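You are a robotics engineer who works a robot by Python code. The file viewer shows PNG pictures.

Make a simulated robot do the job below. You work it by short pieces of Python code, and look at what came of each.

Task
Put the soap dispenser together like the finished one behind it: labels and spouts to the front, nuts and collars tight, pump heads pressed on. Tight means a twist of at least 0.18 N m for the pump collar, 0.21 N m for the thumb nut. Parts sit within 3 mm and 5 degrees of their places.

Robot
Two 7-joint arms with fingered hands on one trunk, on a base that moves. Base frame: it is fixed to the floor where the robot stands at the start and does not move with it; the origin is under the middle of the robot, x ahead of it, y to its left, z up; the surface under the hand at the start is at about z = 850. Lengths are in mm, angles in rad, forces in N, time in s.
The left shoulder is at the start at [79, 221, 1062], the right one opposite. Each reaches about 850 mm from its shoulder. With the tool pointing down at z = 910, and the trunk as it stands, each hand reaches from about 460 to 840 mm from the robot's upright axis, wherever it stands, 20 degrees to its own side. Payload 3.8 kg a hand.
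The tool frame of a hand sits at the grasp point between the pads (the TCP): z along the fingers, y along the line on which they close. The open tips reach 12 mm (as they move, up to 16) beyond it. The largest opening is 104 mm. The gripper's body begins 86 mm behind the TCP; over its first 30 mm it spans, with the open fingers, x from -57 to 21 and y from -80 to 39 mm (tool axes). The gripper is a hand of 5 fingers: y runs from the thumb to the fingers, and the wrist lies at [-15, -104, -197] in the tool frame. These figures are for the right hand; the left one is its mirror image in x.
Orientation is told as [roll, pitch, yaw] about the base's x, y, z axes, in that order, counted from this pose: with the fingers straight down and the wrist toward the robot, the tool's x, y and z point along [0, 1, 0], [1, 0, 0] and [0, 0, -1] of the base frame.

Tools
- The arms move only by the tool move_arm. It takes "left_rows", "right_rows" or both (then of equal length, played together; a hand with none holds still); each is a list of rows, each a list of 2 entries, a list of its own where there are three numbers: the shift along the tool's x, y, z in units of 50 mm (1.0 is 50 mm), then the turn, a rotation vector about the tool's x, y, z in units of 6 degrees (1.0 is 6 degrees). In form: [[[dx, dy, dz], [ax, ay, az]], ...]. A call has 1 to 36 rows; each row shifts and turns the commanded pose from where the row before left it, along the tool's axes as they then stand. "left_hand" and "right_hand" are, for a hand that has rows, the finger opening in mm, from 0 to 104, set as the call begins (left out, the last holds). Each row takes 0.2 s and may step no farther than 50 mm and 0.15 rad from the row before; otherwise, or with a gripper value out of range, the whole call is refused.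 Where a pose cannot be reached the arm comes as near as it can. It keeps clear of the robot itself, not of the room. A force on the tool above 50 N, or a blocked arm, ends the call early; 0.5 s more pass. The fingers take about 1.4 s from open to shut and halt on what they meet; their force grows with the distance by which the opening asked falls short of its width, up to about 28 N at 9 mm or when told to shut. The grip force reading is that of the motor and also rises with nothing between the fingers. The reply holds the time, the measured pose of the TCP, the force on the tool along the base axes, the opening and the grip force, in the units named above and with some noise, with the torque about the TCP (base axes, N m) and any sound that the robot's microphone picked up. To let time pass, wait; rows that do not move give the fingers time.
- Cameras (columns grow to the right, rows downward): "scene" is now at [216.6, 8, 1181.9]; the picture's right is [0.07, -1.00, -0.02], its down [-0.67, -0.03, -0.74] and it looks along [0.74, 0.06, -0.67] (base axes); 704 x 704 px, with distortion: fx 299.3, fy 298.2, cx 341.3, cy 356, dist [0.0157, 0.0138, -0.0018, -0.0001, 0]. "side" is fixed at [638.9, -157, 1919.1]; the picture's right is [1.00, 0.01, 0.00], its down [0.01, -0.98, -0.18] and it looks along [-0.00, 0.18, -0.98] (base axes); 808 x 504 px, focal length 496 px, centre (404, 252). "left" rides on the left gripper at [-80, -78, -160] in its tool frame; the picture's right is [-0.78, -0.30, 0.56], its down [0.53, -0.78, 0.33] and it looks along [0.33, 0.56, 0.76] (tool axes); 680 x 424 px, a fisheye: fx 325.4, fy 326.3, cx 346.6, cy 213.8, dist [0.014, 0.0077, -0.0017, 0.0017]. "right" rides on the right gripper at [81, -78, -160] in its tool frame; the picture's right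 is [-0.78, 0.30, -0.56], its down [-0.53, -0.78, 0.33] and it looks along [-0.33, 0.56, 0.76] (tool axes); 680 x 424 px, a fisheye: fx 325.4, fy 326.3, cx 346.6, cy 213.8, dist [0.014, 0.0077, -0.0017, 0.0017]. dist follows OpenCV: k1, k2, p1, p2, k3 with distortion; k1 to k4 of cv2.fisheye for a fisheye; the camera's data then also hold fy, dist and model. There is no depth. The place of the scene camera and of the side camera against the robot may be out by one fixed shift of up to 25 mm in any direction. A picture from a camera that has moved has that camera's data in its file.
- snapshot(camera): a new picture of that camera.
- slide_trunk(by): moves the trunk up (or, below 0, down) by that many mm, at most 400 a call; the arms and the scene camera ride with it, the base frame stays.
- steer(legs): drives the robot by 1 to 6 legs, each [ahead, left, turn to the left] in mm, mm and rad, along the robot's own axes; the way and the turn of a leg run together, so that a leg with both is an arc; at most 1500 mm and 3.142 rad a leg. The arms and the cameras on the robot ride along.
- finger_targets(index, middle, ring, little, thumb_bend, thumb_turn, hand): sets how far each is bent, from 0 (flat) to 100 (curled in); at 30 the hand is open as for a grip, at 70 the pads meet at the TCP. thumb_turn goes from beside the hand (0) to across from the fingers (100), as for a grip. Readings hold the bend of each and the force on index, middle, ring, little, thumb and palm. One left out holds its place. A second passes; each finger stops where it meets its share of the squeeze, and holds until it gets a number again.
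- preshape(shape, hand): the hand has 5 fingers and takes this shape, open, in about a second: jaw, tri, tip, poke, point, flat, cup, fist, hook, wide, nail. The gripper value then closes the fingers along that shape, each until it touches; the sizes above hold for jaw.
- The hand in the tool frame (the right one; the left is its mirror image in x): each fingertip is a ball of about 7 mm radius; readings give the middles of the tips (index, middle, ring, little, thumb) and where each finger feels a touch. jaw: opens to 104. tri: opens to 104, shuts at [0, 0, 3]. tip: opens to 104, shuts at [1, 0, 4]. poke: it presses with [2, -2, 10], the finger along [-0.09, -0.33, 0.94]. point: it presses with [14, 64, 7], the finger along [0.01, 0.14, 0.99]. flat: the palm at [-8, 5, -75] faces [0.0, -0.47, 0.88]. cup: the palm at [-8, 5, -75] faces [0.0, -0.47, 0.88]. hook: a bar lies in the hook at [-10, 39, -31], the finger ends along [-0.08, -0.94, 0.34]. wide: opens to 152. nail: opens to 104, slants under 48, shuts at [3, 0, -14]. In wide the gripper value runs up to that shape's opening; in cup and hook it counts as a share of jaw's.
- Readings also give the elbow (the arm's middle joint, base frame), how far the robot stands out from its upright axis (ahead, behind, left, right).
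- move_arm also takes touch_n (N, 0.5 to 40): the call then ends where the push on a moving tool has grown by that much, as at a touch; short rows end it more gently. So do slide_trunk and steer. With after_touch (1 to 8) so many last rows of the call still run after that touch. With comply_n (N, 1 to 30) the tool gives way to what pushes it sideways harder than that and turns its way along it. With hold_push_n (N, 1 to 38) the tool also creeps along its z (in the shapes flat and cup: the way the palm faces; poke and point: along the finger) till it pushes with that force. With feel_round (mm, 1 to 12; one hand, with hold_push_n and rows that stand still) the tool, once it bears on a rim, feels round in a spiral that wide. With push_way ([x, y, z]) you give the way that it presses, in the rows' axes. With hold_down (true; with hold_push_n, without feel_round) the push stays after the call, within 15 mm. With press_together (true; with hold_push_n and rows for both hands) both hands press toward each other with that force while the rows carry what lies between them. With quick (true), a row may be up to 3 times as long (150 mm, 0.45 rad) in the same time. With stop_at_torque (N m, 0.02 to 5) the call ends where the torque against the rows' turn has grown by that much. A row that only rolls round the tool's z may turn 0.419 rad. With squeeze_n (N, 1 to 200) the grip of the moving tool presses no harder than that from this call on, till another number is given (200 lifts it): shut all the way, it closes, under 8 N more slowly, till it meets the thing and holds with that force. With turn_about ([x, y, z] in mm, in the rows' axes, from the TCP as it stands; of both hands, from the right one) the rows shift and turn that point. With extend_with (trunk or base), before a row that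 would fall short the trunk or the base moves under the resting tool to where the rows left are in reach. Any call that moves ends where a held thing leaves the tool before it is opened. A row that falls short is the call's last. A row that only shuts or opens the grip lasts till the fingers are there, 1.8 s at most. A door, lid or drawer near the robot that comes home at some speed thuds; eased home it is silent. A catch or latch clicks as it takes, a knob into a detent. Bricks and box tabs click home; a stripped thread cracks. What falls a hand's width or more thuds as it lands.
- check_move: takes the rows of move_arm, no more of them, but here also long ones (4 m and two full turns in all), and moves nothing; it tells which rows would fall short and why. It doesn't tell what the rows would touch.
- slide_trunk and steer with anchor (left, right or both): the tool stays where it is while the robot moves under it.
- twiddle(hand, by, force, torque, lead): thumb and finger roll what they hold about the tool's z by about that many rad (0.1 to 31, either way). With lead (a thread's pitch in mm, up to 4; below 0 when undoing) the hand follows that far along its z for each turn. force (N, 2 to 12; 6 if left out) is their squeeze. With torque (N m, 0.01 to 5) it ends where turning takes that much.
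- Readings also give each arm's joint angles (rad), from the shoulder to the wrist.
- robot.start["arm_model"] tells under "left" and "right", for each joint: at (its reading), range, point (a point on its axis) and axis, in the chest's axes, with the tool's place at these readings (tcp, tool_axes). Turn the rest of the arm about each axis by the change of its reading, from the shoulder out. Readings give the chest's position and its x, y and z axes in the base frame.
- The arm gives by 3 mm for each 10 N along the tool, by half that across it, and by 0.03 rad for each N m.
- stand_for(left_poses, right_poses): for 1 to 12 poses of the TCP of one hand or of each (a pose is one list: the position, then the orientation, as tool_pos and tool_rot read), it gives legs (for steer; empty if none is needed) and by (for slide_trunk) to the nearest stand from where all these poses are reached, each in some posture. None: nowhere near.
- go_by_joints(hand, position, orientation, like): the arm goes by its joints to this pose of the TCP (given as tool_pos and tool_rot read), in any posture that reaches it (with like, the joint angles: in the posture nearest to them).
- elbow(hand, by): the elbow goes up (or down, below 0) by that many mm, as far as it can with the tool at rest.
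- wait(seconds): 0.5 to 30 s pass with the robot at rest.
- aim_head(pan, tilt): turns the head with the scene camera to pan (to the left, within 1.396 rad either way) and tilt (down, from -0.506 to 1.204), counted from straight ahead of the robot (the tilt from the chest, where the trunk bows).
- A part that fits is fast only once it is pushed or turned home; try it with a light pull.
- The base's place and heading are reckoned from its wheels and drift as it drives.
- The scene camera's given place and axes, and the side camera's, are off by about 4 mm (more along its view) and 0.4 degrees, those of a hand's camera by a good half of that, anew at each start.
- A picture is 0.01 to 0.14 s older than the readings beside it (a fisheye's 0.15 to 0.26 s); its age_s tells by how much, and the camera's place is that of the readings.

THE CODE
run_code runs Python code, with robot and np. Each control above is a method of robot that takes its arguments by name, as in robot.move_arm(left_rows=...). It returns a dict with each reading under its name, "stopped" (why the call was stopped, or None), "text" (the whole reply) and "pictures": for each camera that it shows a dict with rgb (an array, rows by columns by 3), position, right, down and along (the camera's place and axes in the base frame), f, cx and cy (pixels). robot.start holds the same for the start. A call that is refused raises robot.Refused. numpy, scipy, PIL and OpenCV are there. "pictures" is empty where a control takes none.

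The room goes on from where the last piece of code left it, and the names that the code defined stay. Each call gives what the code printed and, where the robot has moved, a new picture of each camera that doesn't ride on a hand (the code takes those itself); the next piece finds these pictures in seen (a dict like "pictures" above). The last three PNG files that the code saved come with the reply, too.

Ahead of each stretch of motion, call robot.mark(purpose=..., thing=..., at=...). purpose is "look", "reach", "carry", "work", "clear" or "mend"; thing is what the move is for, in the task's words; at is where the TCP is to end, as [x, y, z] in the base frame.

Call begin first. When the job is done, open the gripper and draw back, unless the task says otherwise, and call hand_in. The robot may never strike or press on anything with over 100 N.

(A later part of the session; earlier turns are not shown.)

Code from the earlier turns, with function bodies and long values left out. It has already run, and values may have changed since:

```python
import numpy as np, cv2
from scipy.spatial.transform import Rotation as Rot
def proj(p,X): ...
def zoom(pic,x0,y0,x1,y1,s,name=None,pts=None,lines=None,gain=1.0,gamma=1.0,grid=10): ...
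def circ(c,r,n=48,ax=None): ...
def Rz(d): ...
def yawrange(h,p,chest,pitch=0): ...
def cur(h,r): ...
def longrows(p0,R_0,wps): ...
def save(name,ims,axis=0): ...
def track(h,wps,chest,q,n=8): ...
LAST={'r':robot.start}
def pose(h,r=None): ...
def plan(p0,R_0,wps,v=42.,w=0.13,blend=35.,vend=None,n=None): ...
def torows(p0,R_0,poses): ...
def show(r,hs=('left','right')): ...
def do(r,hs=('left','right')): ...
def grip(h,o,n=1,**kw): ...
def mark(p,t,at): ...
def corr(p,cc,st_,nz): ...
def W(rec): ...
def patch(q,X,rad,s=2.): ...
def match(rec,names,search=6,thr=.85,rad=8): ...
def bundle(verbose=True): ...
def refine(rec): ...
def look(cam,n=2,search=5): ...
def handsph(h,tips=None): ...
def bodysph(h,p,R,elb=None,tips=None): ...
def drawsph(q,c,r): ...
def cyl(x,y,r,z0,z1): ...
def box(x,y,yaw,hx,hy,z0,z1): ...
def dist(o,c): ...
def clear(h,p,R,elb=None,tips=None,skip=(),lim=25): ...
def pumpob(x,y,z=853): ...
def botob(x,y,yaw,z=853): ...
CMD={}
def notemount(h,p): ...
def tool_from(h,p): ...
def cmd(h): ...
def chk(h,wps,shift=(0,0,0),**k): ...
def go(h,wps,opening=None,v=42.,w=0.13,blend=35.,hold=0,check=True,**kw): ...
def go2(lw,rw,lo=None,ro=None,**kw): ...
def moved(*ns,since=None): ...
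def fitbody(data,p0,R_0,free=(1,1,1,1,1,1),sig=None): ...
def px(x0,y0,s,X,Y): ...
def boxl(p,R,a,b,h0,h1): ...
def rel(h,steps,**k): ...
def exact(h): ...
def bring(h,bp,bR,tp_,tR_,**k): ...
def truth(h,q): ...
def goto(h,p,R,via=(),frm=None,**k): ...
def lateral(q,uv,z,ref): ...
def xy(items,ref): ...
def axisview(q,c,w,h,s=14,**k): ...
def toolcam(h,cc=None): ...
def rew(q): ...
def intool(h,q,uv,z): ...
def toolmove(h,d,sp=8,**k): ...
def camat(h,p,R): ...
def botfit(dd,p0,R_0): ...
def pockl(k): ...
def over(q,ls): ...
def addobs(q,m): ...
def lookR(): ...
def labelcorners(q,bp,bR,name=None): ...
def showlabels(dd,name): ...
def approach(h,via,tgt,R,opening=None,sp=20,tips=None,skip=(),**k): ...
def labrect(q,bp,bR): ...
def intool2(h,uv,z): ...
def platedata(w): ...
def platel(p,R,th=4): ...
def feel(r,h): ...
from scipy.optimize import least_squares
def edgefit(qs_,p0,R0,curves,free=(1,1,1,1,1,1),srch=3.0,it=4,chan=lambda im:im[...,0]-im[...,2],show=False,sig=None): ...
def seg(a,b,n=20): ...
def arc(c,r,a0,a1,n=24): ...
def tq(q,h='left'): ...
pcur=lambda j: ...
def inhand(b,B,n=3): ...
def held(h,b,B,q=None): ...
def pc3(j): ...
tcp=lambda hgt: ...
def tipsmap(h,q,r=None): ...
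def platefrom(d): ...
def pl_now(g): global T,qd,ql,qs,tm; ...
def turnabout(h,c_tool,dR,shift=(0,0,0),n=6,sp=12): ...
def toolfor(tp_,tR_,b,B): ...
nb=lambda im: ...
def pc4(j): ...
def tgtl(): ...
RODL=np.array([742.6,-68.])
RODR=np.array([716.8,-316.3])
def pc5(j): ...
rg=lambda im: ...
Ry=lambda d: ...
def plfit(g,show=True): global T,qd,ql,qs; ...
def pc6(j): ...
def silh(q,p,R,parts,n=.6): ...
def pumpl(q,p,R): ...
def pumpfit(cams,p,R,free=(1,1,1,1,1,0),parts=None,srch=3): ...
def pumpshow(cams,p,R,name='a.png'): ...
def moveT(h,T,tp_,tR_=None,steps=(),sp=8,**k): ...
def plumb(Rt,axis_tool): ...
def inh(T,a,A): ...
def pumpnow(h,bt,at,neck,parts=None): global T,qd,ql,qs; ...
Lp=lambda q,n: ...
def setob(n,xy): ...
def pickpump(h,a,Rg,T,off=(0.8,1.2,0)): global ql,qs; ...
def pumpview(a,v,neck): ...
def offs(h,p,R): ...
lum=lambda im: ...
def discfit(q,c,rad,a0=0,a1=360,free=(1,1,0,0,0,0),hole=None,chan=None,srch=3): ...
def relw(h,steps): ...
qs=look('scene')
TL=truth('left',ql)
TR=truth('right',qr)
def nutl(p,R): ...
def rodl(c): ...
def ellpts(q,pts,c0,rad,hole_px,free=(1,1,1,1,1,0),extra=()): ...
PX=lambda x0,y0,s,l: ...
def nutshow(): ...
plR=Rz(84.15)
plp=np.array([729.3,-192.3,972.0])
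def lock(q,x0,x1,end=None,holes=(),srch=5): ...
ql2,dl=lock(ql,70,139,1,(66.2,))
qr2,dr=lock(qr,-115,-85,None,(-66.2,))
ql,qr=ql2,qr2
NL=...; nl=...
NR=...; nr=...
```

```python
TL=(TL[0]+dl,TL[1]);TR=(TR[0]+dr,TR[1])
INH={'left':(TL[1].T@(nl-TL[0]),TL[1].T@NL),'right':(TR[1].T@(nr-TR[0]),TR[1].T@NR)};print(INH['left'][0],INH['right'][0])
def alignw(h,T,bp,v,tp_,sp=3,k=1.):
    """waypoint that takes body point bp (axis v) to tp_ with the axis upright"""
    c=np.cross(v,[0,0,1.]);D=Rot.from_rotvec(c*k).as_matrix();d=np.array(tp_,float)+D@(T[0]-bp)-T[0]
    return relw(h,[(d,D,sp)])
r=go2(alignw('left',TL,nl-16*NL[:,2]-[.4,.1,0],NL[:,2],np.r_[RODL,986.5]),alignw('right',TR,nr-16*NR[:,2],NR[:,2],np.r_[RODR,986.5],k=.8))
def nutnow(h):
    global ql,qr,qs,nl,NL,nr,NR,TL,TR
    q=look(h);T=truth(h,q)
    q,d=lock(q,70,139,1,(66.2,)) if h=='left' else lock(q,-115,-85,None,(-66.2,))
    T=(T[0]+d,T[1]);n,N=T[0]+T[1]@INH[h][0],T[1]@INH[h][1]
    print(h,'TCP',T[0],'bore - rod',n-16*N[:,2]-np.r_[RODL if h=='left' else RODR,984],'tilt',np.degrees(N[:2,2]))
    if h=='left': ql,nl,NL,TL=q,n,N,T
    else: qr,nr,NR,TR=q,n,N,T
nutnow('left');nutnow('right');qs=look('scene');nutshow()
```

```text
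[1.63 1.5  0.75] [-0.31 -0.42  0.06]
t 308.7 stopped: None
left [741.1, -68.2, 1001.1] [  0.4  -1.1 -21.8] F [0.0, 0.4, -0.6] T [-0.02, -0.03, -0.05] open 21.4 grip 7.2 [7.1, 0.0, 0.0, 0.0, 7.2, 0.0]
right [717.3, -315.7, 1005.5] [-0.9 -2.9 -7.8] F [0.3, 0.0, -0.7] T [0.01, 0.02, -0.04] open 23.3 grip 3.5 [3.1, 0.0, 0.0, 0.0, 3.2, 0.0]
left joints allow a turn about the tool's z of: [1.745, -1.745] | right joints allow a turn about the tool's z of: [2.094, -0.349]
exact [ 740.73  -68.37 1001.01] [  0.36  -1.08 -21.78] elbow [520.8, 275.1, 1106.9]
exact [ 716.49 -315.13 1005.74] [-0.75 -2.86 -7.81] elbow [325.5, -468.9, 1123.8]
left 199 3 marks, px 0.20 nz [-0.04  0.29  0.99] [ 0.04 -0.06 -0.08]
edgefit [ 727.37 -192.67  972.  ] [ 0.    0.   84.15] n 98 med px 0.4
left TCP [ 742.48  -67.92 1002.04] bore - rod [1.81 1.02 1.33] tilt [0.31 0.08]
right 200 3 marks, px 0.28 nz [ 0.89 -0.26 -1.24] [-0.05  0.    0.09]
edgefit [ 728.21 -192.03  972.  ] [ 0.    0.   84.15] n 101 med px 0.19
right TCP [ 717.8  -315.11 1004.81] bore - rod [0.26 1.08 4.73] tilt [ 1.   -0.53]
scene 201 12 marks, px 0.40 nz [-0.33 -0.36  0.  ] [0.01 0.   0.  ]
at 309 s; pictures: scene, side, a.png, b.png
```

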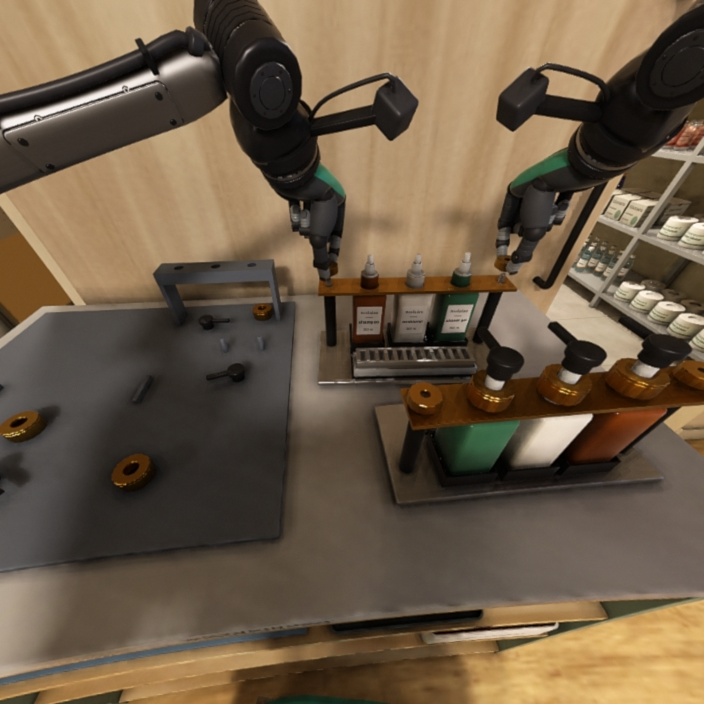

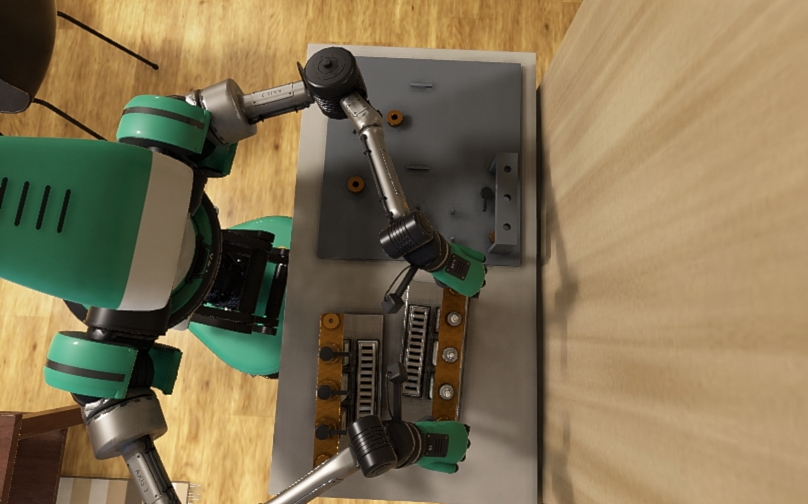

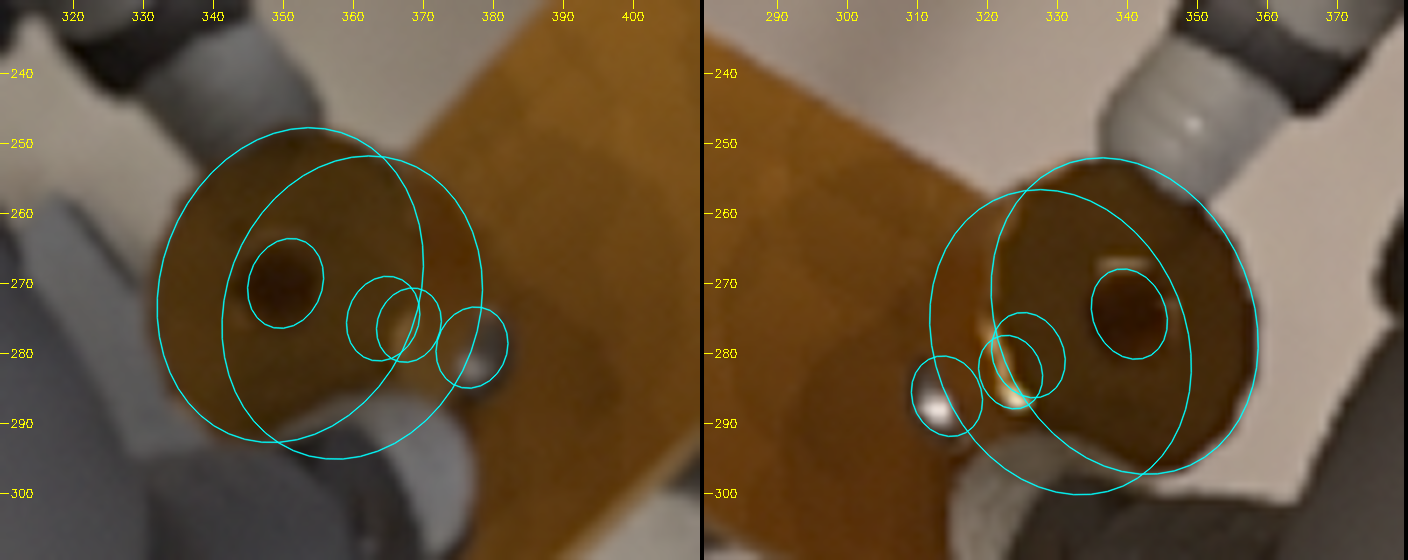

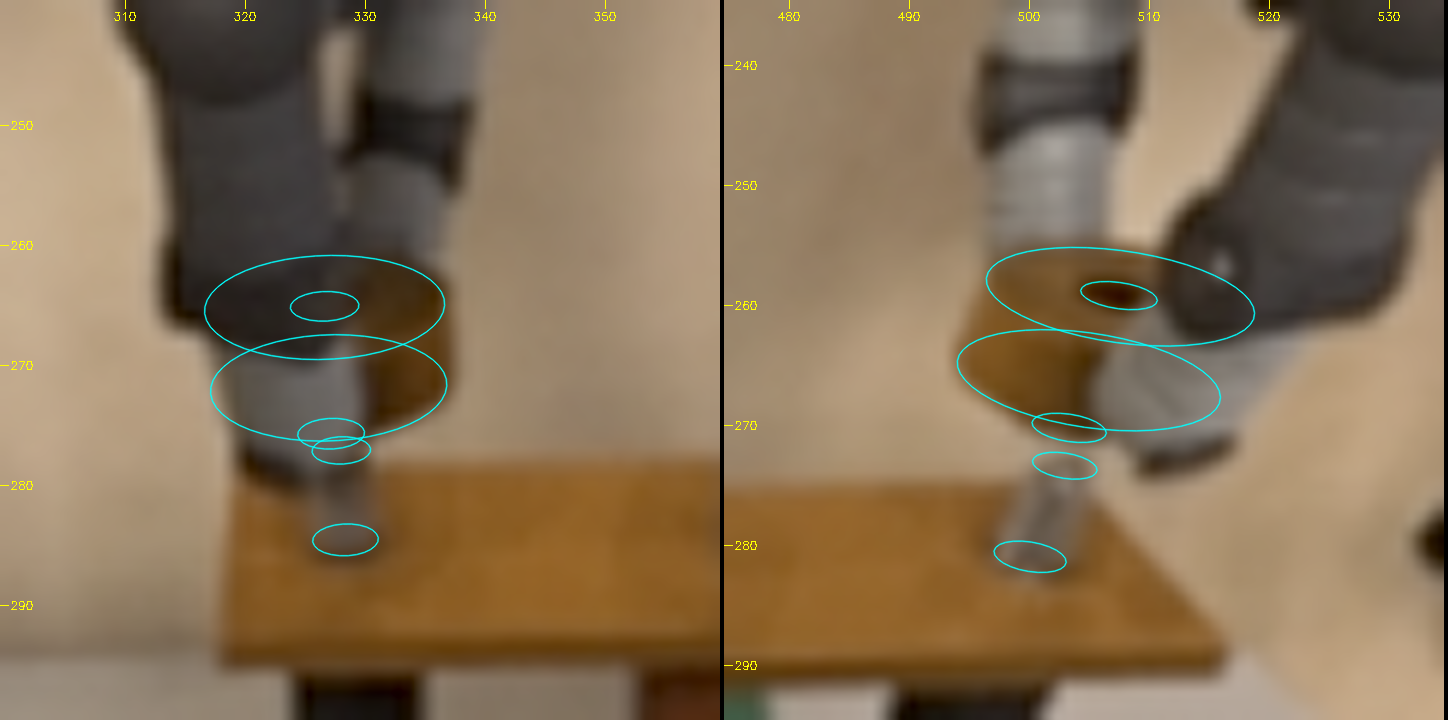

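```python
r=rel('left',[((-1.3,-.4,-.5),0,1.5),((-1.3,-.4,-13),0,1.5)],touch_n=2.5,blend=.4);feel(r,'left')
r=rel('right',[((-.2,-.8,-2),0,2),((-.2,-.8,-16),0,1.5)],touch_n=2.5,blend=.4);feel(r,'right')
nutnow('left');nutnow('right');qs=look('scene');nutshow()
```

```text
t 311.2 stopped: None
left [740.7, -68.3, 988.8] [  0.3  -1.  -21.8] F [0.8, 0.7, 0.0] T [0.0, 0.01, -0.03] open 21.4 grip 6.8 [6.9, 0.0, 0.1, 0.0, 7.4, 0.1]
left joints allow a turn about the tool's z of: [1.745, -1.745]
exact [741.12 -69.2  988.91] [  0.37  -0.98 -21.78] elbow [520.7, 278.2, 1101.7]
[-1.0, 17.9, 3.5] [8.4, -1.5, -58.5] [0.9, -19.1, 3.1] ['left_touch: [[-0.8, 13.8, 3.8], -, -, -, [-0.4, -13.7, 3.1]]']
t 313.9 stopped: stopped in row 11 (right hand): the force on the tool changed by as much as was asked; the commanded pose now lies on the row's line, as far along as the tool got
right [714.9, -317.1, 991.5] [-0.9 -2.9 -7.7] F [2.0, -0.2, 0.2] T [0.03, 0.0, 0.01] open 23.3 grip 4.5 [5.1, 0.1, 0.0, 0.0, 2.9, 0.0]
right joints allow a turn about the tool's z of: [2.094, -0.349] | stopped in row 11 (right hand): the force on the tool changed by as much as was asked; the commanded pose now lies on the row's line, as far along as the tool got
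exact [ 714.8  -316.23  991.49] [-0.78 -2.8  -7.74] elbow [320.7, -470.2, 1117.4]
[0.1, 19.3, 3.8] [-7.5, -2.5, -54.5] [0.1, -18.1, 3.0] ['right_touch: [[-1.3, 14.2, 4.0], -, -, -, [1.0, -13.5, 2.9]]']
left 202 2 marks, px 0.15 nz [-1.06  0.99  0.16] [0.05 0.05 0.02]
edgefit [ 727.58 -192.6   972.  ] [ 0.    0.   84.15] n 89 med px 0.39
left TCP [742.21 -68.65 989.11] bore - rod [  1.49   0.32 -11.61] tilt [ 0.47 -0.03]
right 203 5 marks, px 0.38 nz [ 0.99 -0.85 -0.62] [-0.03 -0.05  0.07]
edgefit [ 728.28 -192.12  972.  ] [ 0.    0.   84.15] n 118 med px 0.31
right TCP [ 716.95 -316.37  990.96] bore - rod [-0.61 -0.19 -9.12] tilt [ 1.07 -0.52]
scene 204 12 marks, px 0.32 nz [-0.26 -0.13 -0.07] [ 0.01 -0.   -0.01]
at 314 s; pictures: scene, side, a.png, b.png
```

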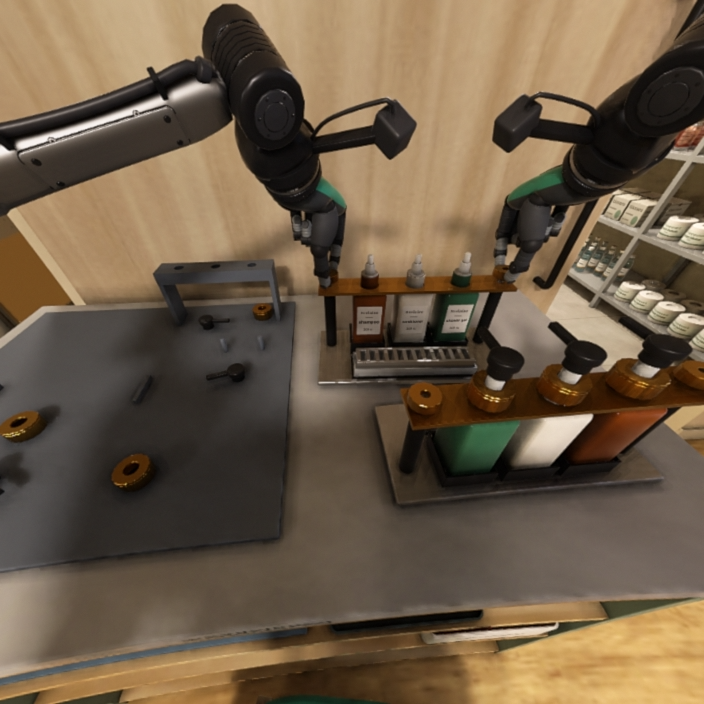

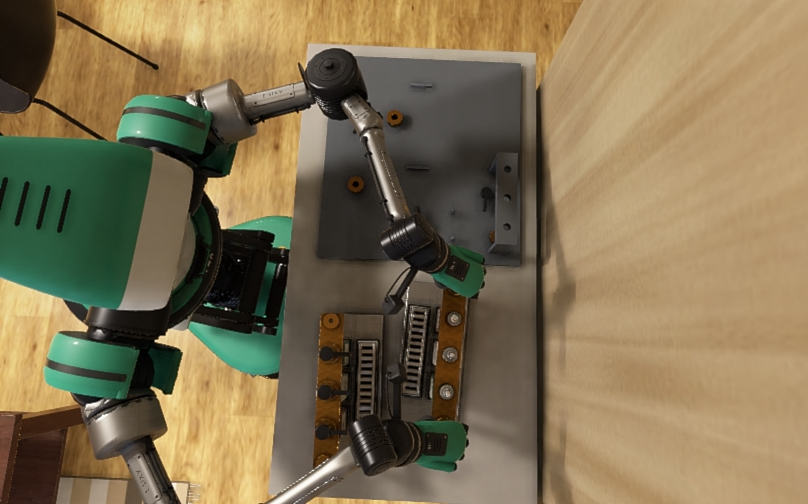

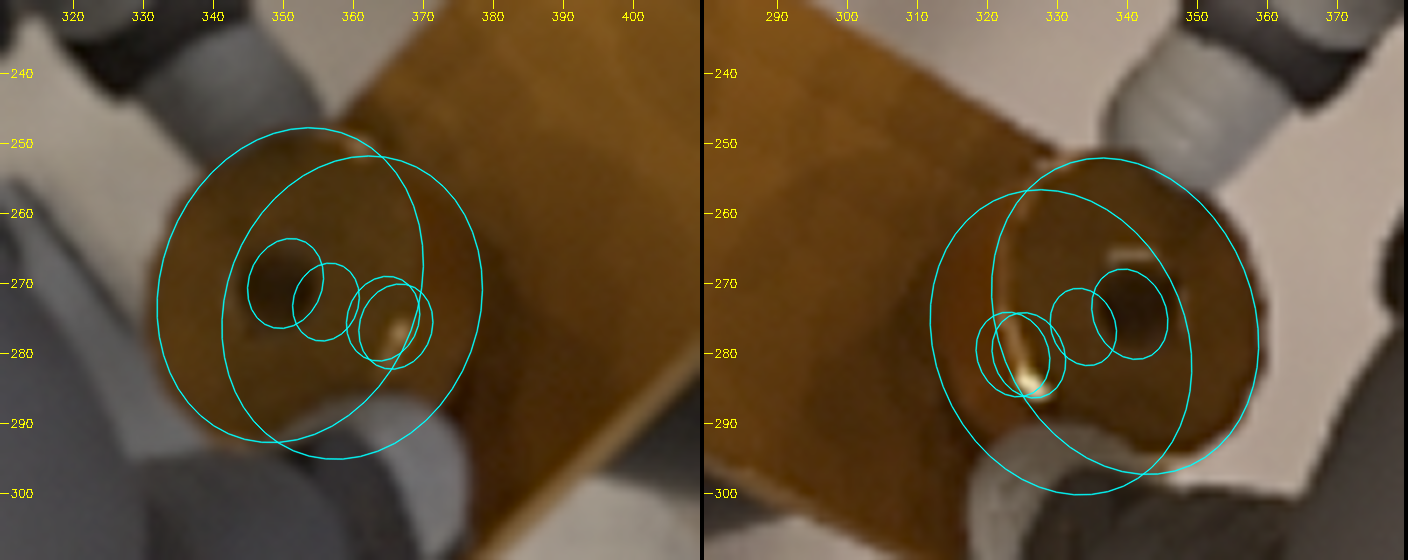

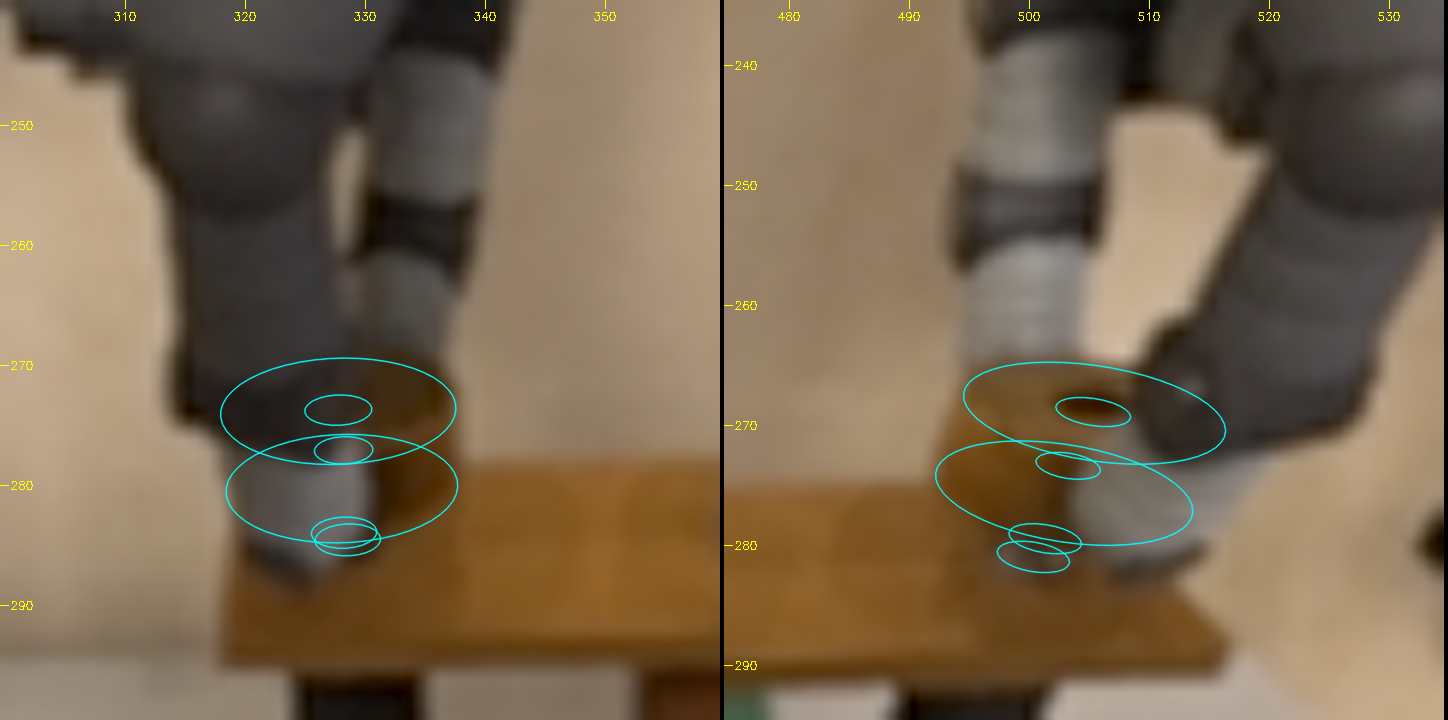

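```python
r=rel('right',[((1.3,0,-1),0,1.2),((1.3,0,-7),0,1.2)],touch_n=3,blend=.3);feel(r,'right')
r=rel('left',[((0.3,.3,-5),0,1.0)],touch_n=2.5,blend=.3);feel(r,'left')
nutnow('left');nutnow('right');qs=look('scene');nutshow()
print(r['text'])
```

```text
t 315.5 stopped: stopped in row 5 (right hand): the force on the tool changed by as much as was asked; the commanded pose now lies on the row's line, as far along as the tool got
right [716.9, -316.2, 991.7] [-0.9 -2.8 -7.7] F [-1.0, -1.6, 0.3] T [0.02, 0.06, -0.03] open 22.6 grip 7.3 [5.8, 0.1, 0.0, 0.1, 7.0, 0.0]
right joints allow a turn about the tool's z of: [2.094, -0.349] | stopped in row 5 (right hand): the force on the tool changed by as much as was asked; the commanded pose now lies on the row's line, as far along as the tool got
exact [ 716.71 -316.53  991.96] [-0.8  -2.75 -7.77] elbow [320.4, -472.5, 1117.6]
[-0.2, 17.7, 4.2] [-8.1, -1.5, -58.6] [-0.7, -20.2, 2.8] ['right_touch: [[-1.1, 12.8, 3.7], -, -, -, [0.8, -15.0, 2.6]]']
t 316.9 stopped: stopped in row 5 (left hand): the force on the tool changed by as much as was asked; the commanded pose now lies on the row's line, as far along as the tool got
left [740.8, -68.5, 988.4] [  0.3  -1.  -21.8] F [-0.3, 1.6, -0.6] T [0.0, -0.03, -0.02] open 22.9 grip 7.1 [6.7, 0.0, 0.0, 0.0, 7.9, 0.0]
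left joints allow a turn about the tool's z of: [1.745, -1.745] | stopped in row 5 (left hand): the force on the tool changed by as much as was asked; the commanded pose now lies on the row's line, as far along as the tool got
exact [741.18 -69.36 988.52] [  0.38  -0.98 -21.79] elbow [520.7, 278.2, 1101.7]
[-0.1, 18.0, 4.0] [8.4, -1.5, -58.5] [0.0, -19.4, 2.7] ['left_touch: [[0.1, 13.8, 4.3], -, -, -, [-0.5, -13.2, 2.7]]']
left 205 2 marks, px 0.08 nz [-1.12  0.89  0.07] [ 0.04  0.05 -0.02]
edgefit [ 727.47 -192.82  972.  ] [ 0.    0.   84.15] n 89 med px 0.3
left TCP [742.14 -68.71 988.65] bore - rod [  1.42   0.26 -12.07] tilt [ 0.46 -0.04]
right 206 4 marks, px 0.35 nz [ 0.96  0.44 -1.47] [ 0.01 -0.01  0.12]
edgefit [ 728.2  -192.07  972.  ] [ 0.    0.   84.15] n 118 med px 0.28
right TCP [ 718.74 -316.65  990.86] bore - rod [ 1.2  -0.46 -9.22] tilt [ 1.03 -0.5 ]
scene 207 13 marks, px 0.36 nz [-0.41 -0.12 -0.14] [ 0.02 -0.01 -0.01]
t: 316.9
left_tool_pos: [740.8, -68.5, 988.4]
left_tool_rot: [0.006, -0.017, -0.38]
left_force: [-0.3, 1.6, -0.6]
left_torque: [0.0, -0.03, -0.02]
left_opening: 22.9
left_grasp_force: 7.1
left_shape: tip
left_bend: [61.0, 100.0, 100.0, 100.0, 61.0, 100.0]
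left_finger forces: [6.7, 0.0, 0.0, 0.0, 7.9, 0.0]
left_fingertips: [[-0.1, 18.0, 4.0], [8.4, -1.5, -58.5], [26.3, -4.1, -64.6], [37.4, -5.9, -71.1], [0.0, -19.4, 2.7]]
left_touch: [[0.1, 13.8, 4.3], -, -, -, [-0.5, -13.2, 2.7]]
left_joint angles: [1.911, 0.524, -1.37, 1.587, 1.159, -1.386, 0.859]
left_elbow: [520.7, 278.2, 1101.7]
right_tool_pos: [716.9, -316.4, 991.8]
right_tool_rot: [-0.015, -0.05, -0.135]
right_force: [-0.5, -1.5, -1.7]
right_torque: [-0.02, -0.02, 0.02]
right_opening: 24.4
right_grasp_force: 3.2
right_shape: tip
right_bend: [61.0, 98.0, 99.0, 100.0, 60.0, 100.0]
right_finger forces: [2.4, 0.1, 0.0, 0.0, 3.3, 0.0]
right_fingertips: [[-0.2, 17.7, 4.2], [-8.2, -2.7, -54.5], [-24.7, -6.1, -62.6], [-36.5, -7.6, -67.7], [0.6, -20.4, 3.5]]
right_touch: [[-0.9, 13.2, 4.2], -, -, -, [0.6, -14.6, 2.4]]
right_joint angles: [2.046, 0.892, -1.55, 1.655, -1.885, 1.257, -2.372]
right_elbow: [320.4, -472.5, 1117.6]
left joints allow a turn about the tool's z of: [1.745, -1.745]
trunk travel left (down, up): [-155.0, 302.0]
robot x, y, heading: [122.4, 3.0, -0.173]
stands out: [682.0, 365.0, 413.0, 498.0]
chest position: [161.4, -6.7, 1076.5]
chest axes: [[0.957, -0.1691, -0.2358], [0.1741, 0.9847, 0.0001], [0.2321, -0.0411, 0.9718]]
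head pan, tilt: [0.07, 0.496]
stopped in row 5 (left hand): the force on the tool changed by as much as was asked; the commanded pose now lies on the row's line, as far along as the tool got
at 317 s; pictures: scene, side, a.png, b.png
```

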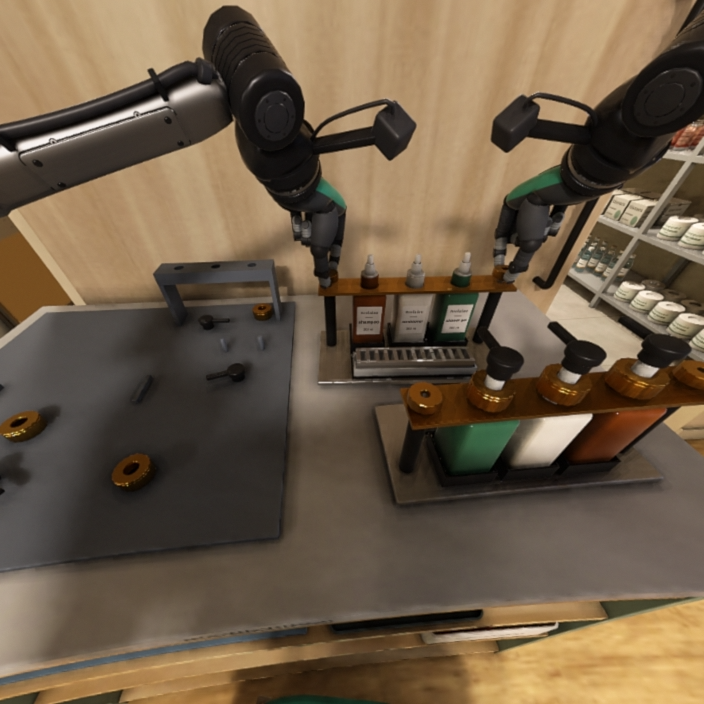

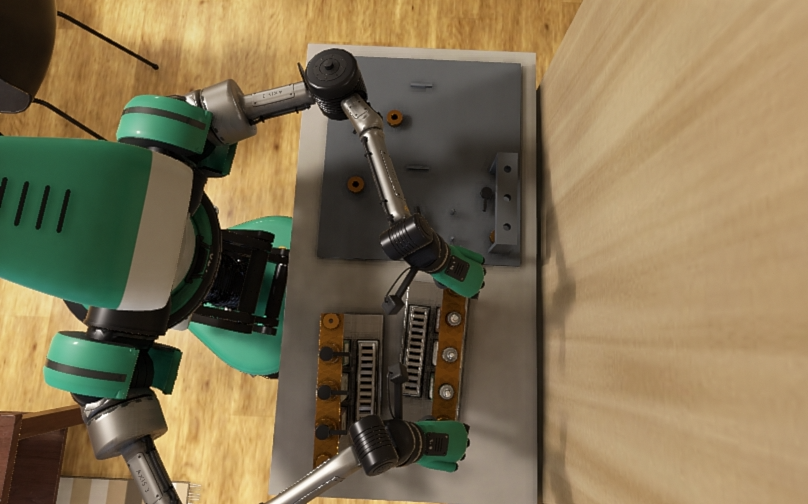

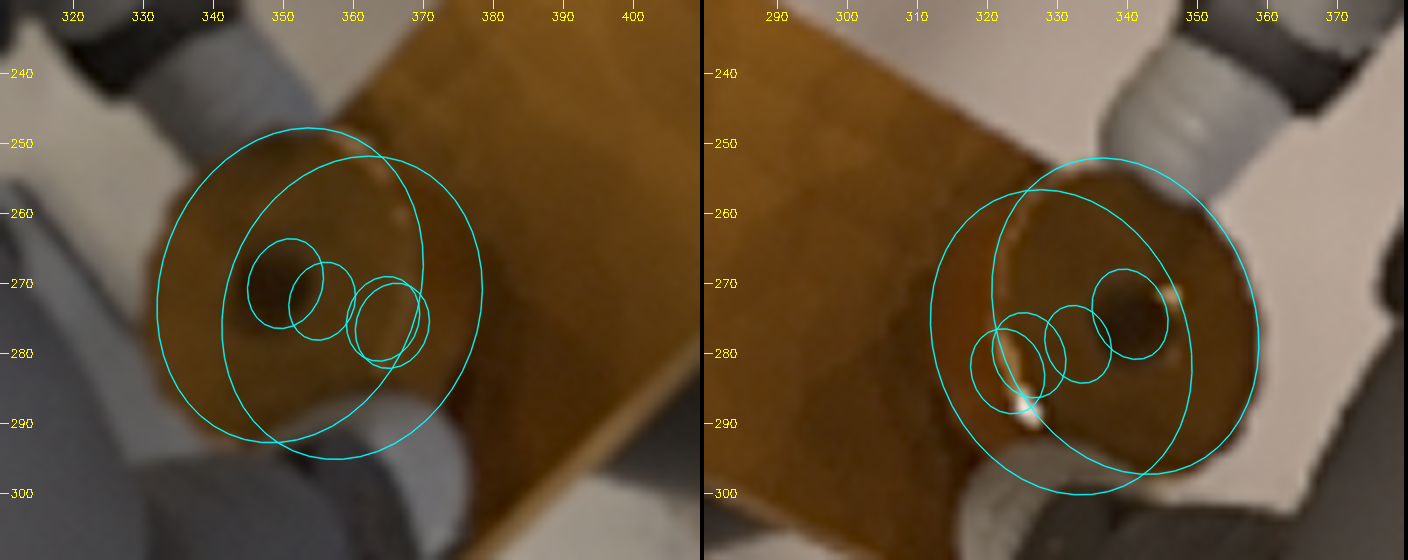

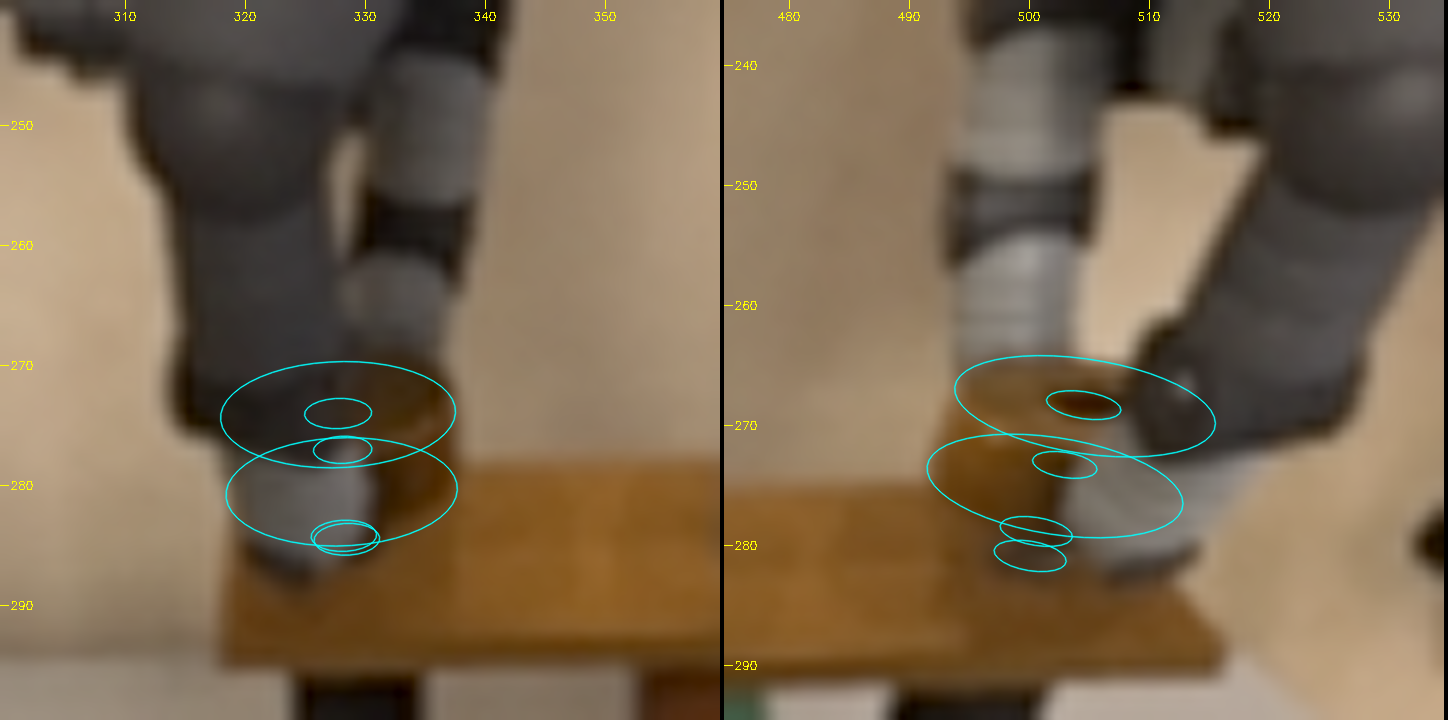

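```python
mark('work','thumb nut',np.r_[RODL,986])
r=robot.twiddle(hand='left',by=19,force=8,torque=0.28,lead=1.25);LAST['r']=r;CMD['left']=None
print('\n'.join(l for l in r['text'].split('\n') if not l.startswith('right') and not l.startswith('chest')))
nutnow('left');qs=look('scene');nutshow()
```

```text
t: 424.6
left_tool_pos: [737.4, -75.8, 986.0]
left_tool_rot: [-0.002, -0.022, -0.03]
left_force: [0.1, 1.1, 0.3]
left_torque: [-0.01, 0.04, 0.02]
left_opening: 41.7
left_grasp_force: 0.0
left_shape: tip
left_bend: [52.0, 93.0, 95.0, 96.0, 55.0, 100.0]
left_finger forces: [0.0, 0.0, 0.1, 0.1, 0.0, 0.0]
left_fingertips: [[0.1, 29.0, 4.1], [8.7, -3.7, -46.6], [25.2, -7.1, -56.1], [36.0, -8.2, -62.2], [0.2, -30.5, 4.1]]
left_joint angles: [1.868, 0.408, -1.328, 1.557, 0.984, -1.623, 1.204]
left_elbow: [526.0, 245.9, 1094.0]
trunk travel left (down, up): [-155.0, 302.0]
robot x, y, heading: [122.4, 3.0, -0.173]
stands out: [682.0, 365.0, 382.0, 498.0]
head pan, tilt: [0.07, 0.496]
fingers rolled: 18.815
strokes: 30
stopped: it turns too hard, or the strokes slip, at about 0.24 N m
left 208 0 marks, px -1.00 nz [0. 0. 0.] [0. 0. 0.]
edgefit [ 729.03 -195.08  972.  ] [ 0.    0.   84.15] n 59 med px 0.49
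left TCP [737.86 -73.57 986.6 ] bore - rod [ -3.22  -4.17 -14.12] tilt [0.15 0.71]
scene 209 13 marks, px 0.34 nz [-0.01  0.06  0.06] [ 0.01  0.02 -0.04]
at 425 s; pictures: scene, side, a.png, b.png
```

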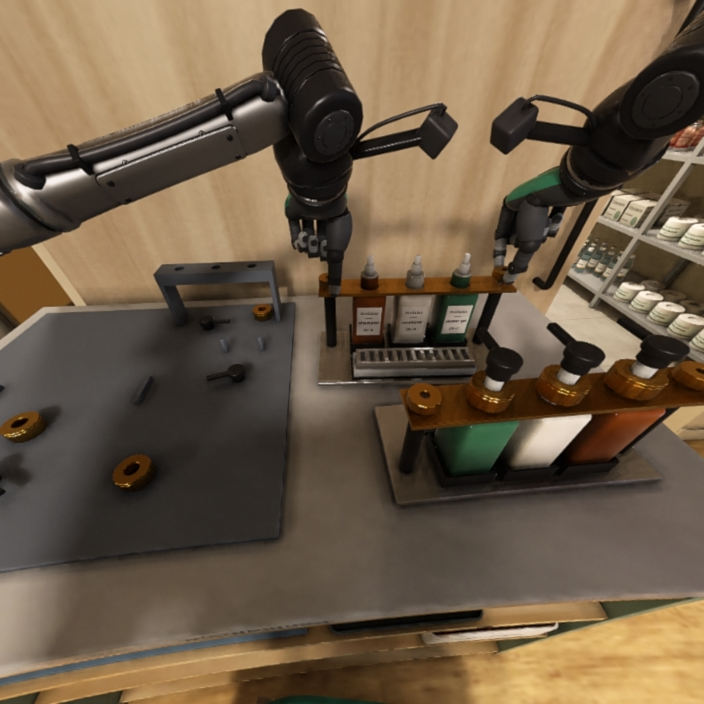

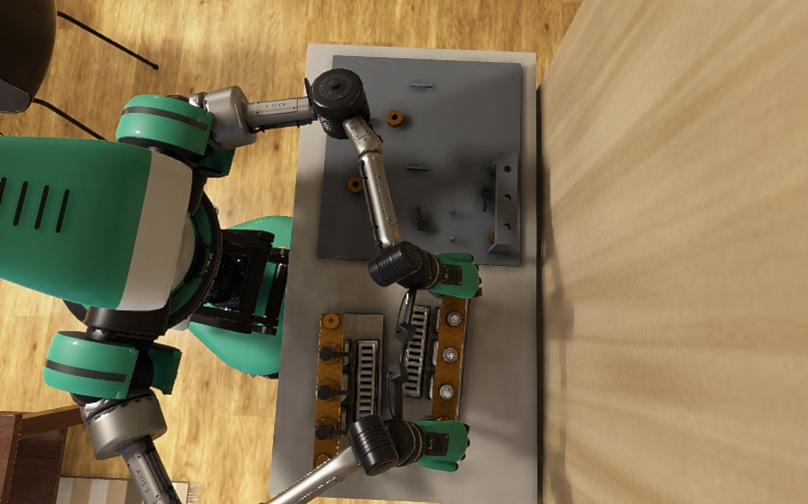

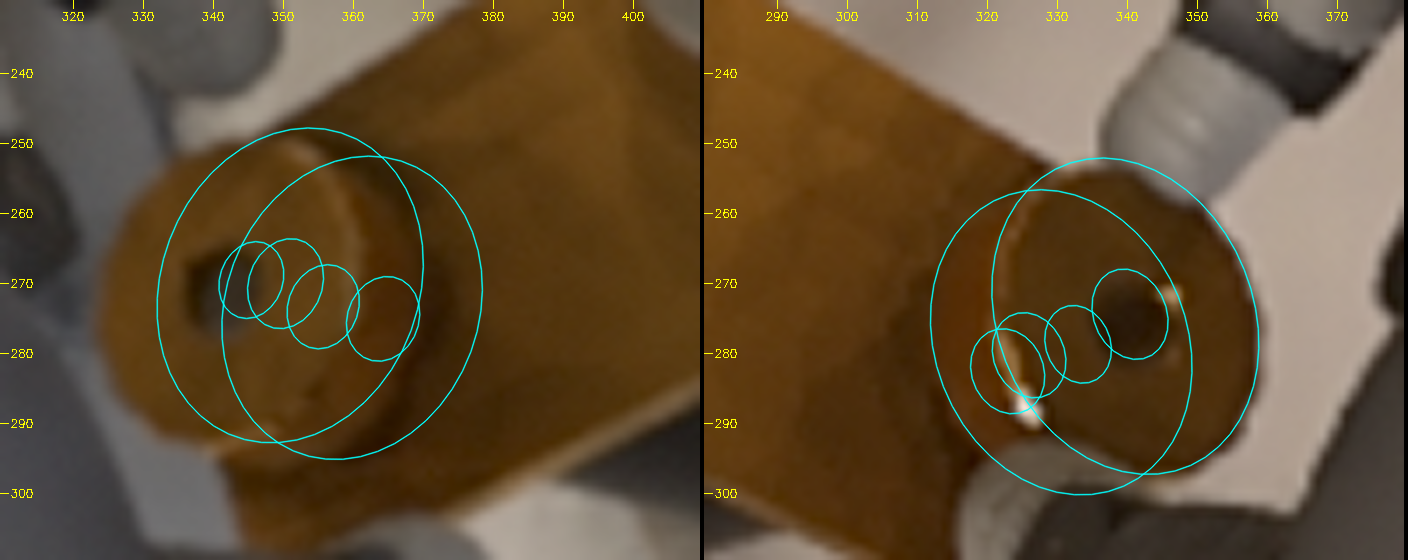

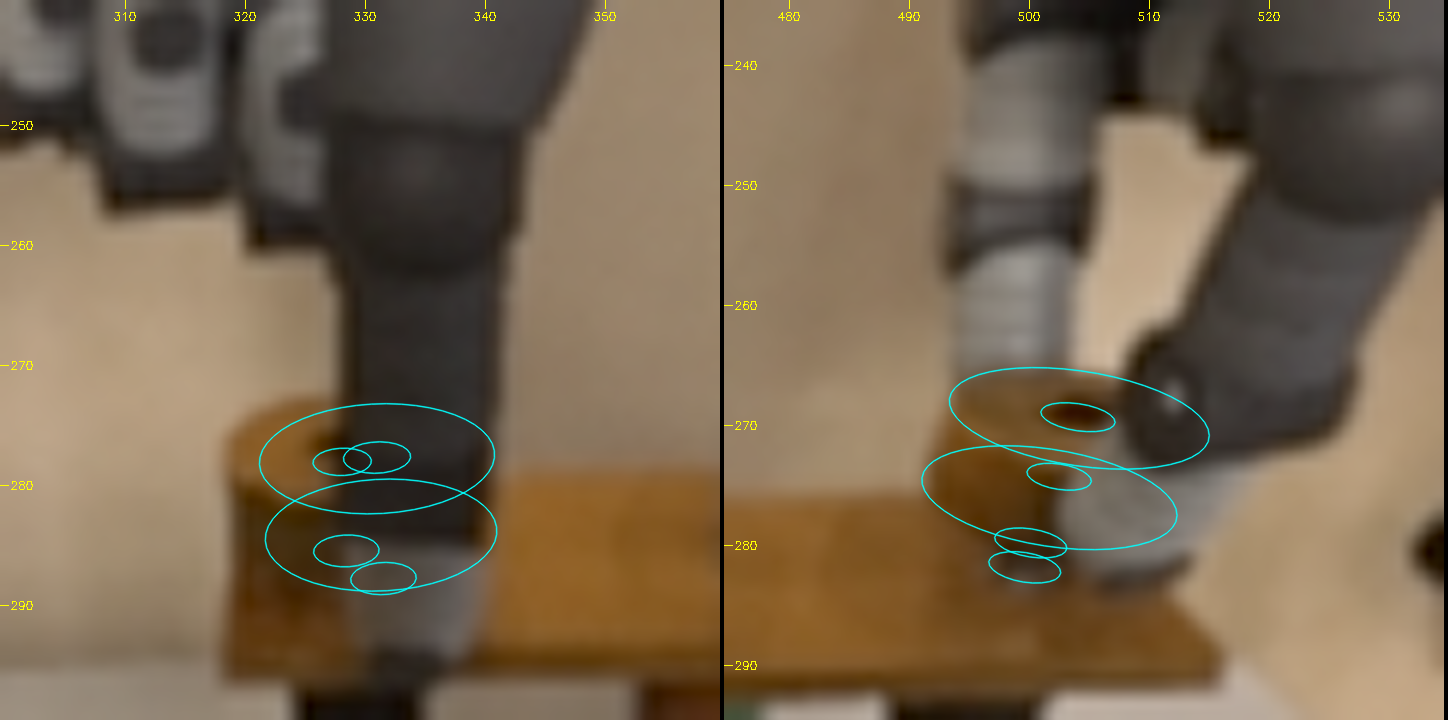

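```python
ql=look('left');TL=truth('left',ql)
def rimfit(q,c,rad,pts,hole_px): return ellpts(q,pts,c,rad,hole_px,free=(1,1,0,0,0,0))[0]
save('c.png',[zoom(ql,300,230,400,320,9,gamma=.7)])
ql2,dl=lock(ql,85,135,None,(66.2,),srch=7);print(dl)
n=discfit(ql2,np.r_[RODL,986.6],14,-30,150,chan=rg,srch=6);print(n,TL[1].T@(n-TL[0]-dl))
save('a.png',[zoom(ql2,300,170,480,330,6,gamma=.7,lines=over(ql2,platel(plp,plR,5)+[circ(n,14),circ(n,4)]))])
save('b.png',[axisview(qs,np.r_[RODL,982],50,40,14,gamma=.7),axisview(qs,(509.3,-133.2,982),50,40,14,gamma=.7)],1)
```

```text
left 210 0 marks, px -1.00 nz [0. 0. 0.] [0. 0. 0.]
edgefit [ 729.11 -194.1   972.  ] [ 0.    0.   84.15] n 62 med px 0.51
[ 0.19  1.8  -0.  ]
edgefit [741.68 -67.44 986.6 ] [0. 0. 0.] n 39 med px 0.18
[741.68 -67.44 986.6 ] [7.21 3.7  0.06]
right = [-0.06 -1.    0.  ]
right = [-0.48 -0.88  0.  ]
at 425 s; pictures: c.png, a.png, b.png
```

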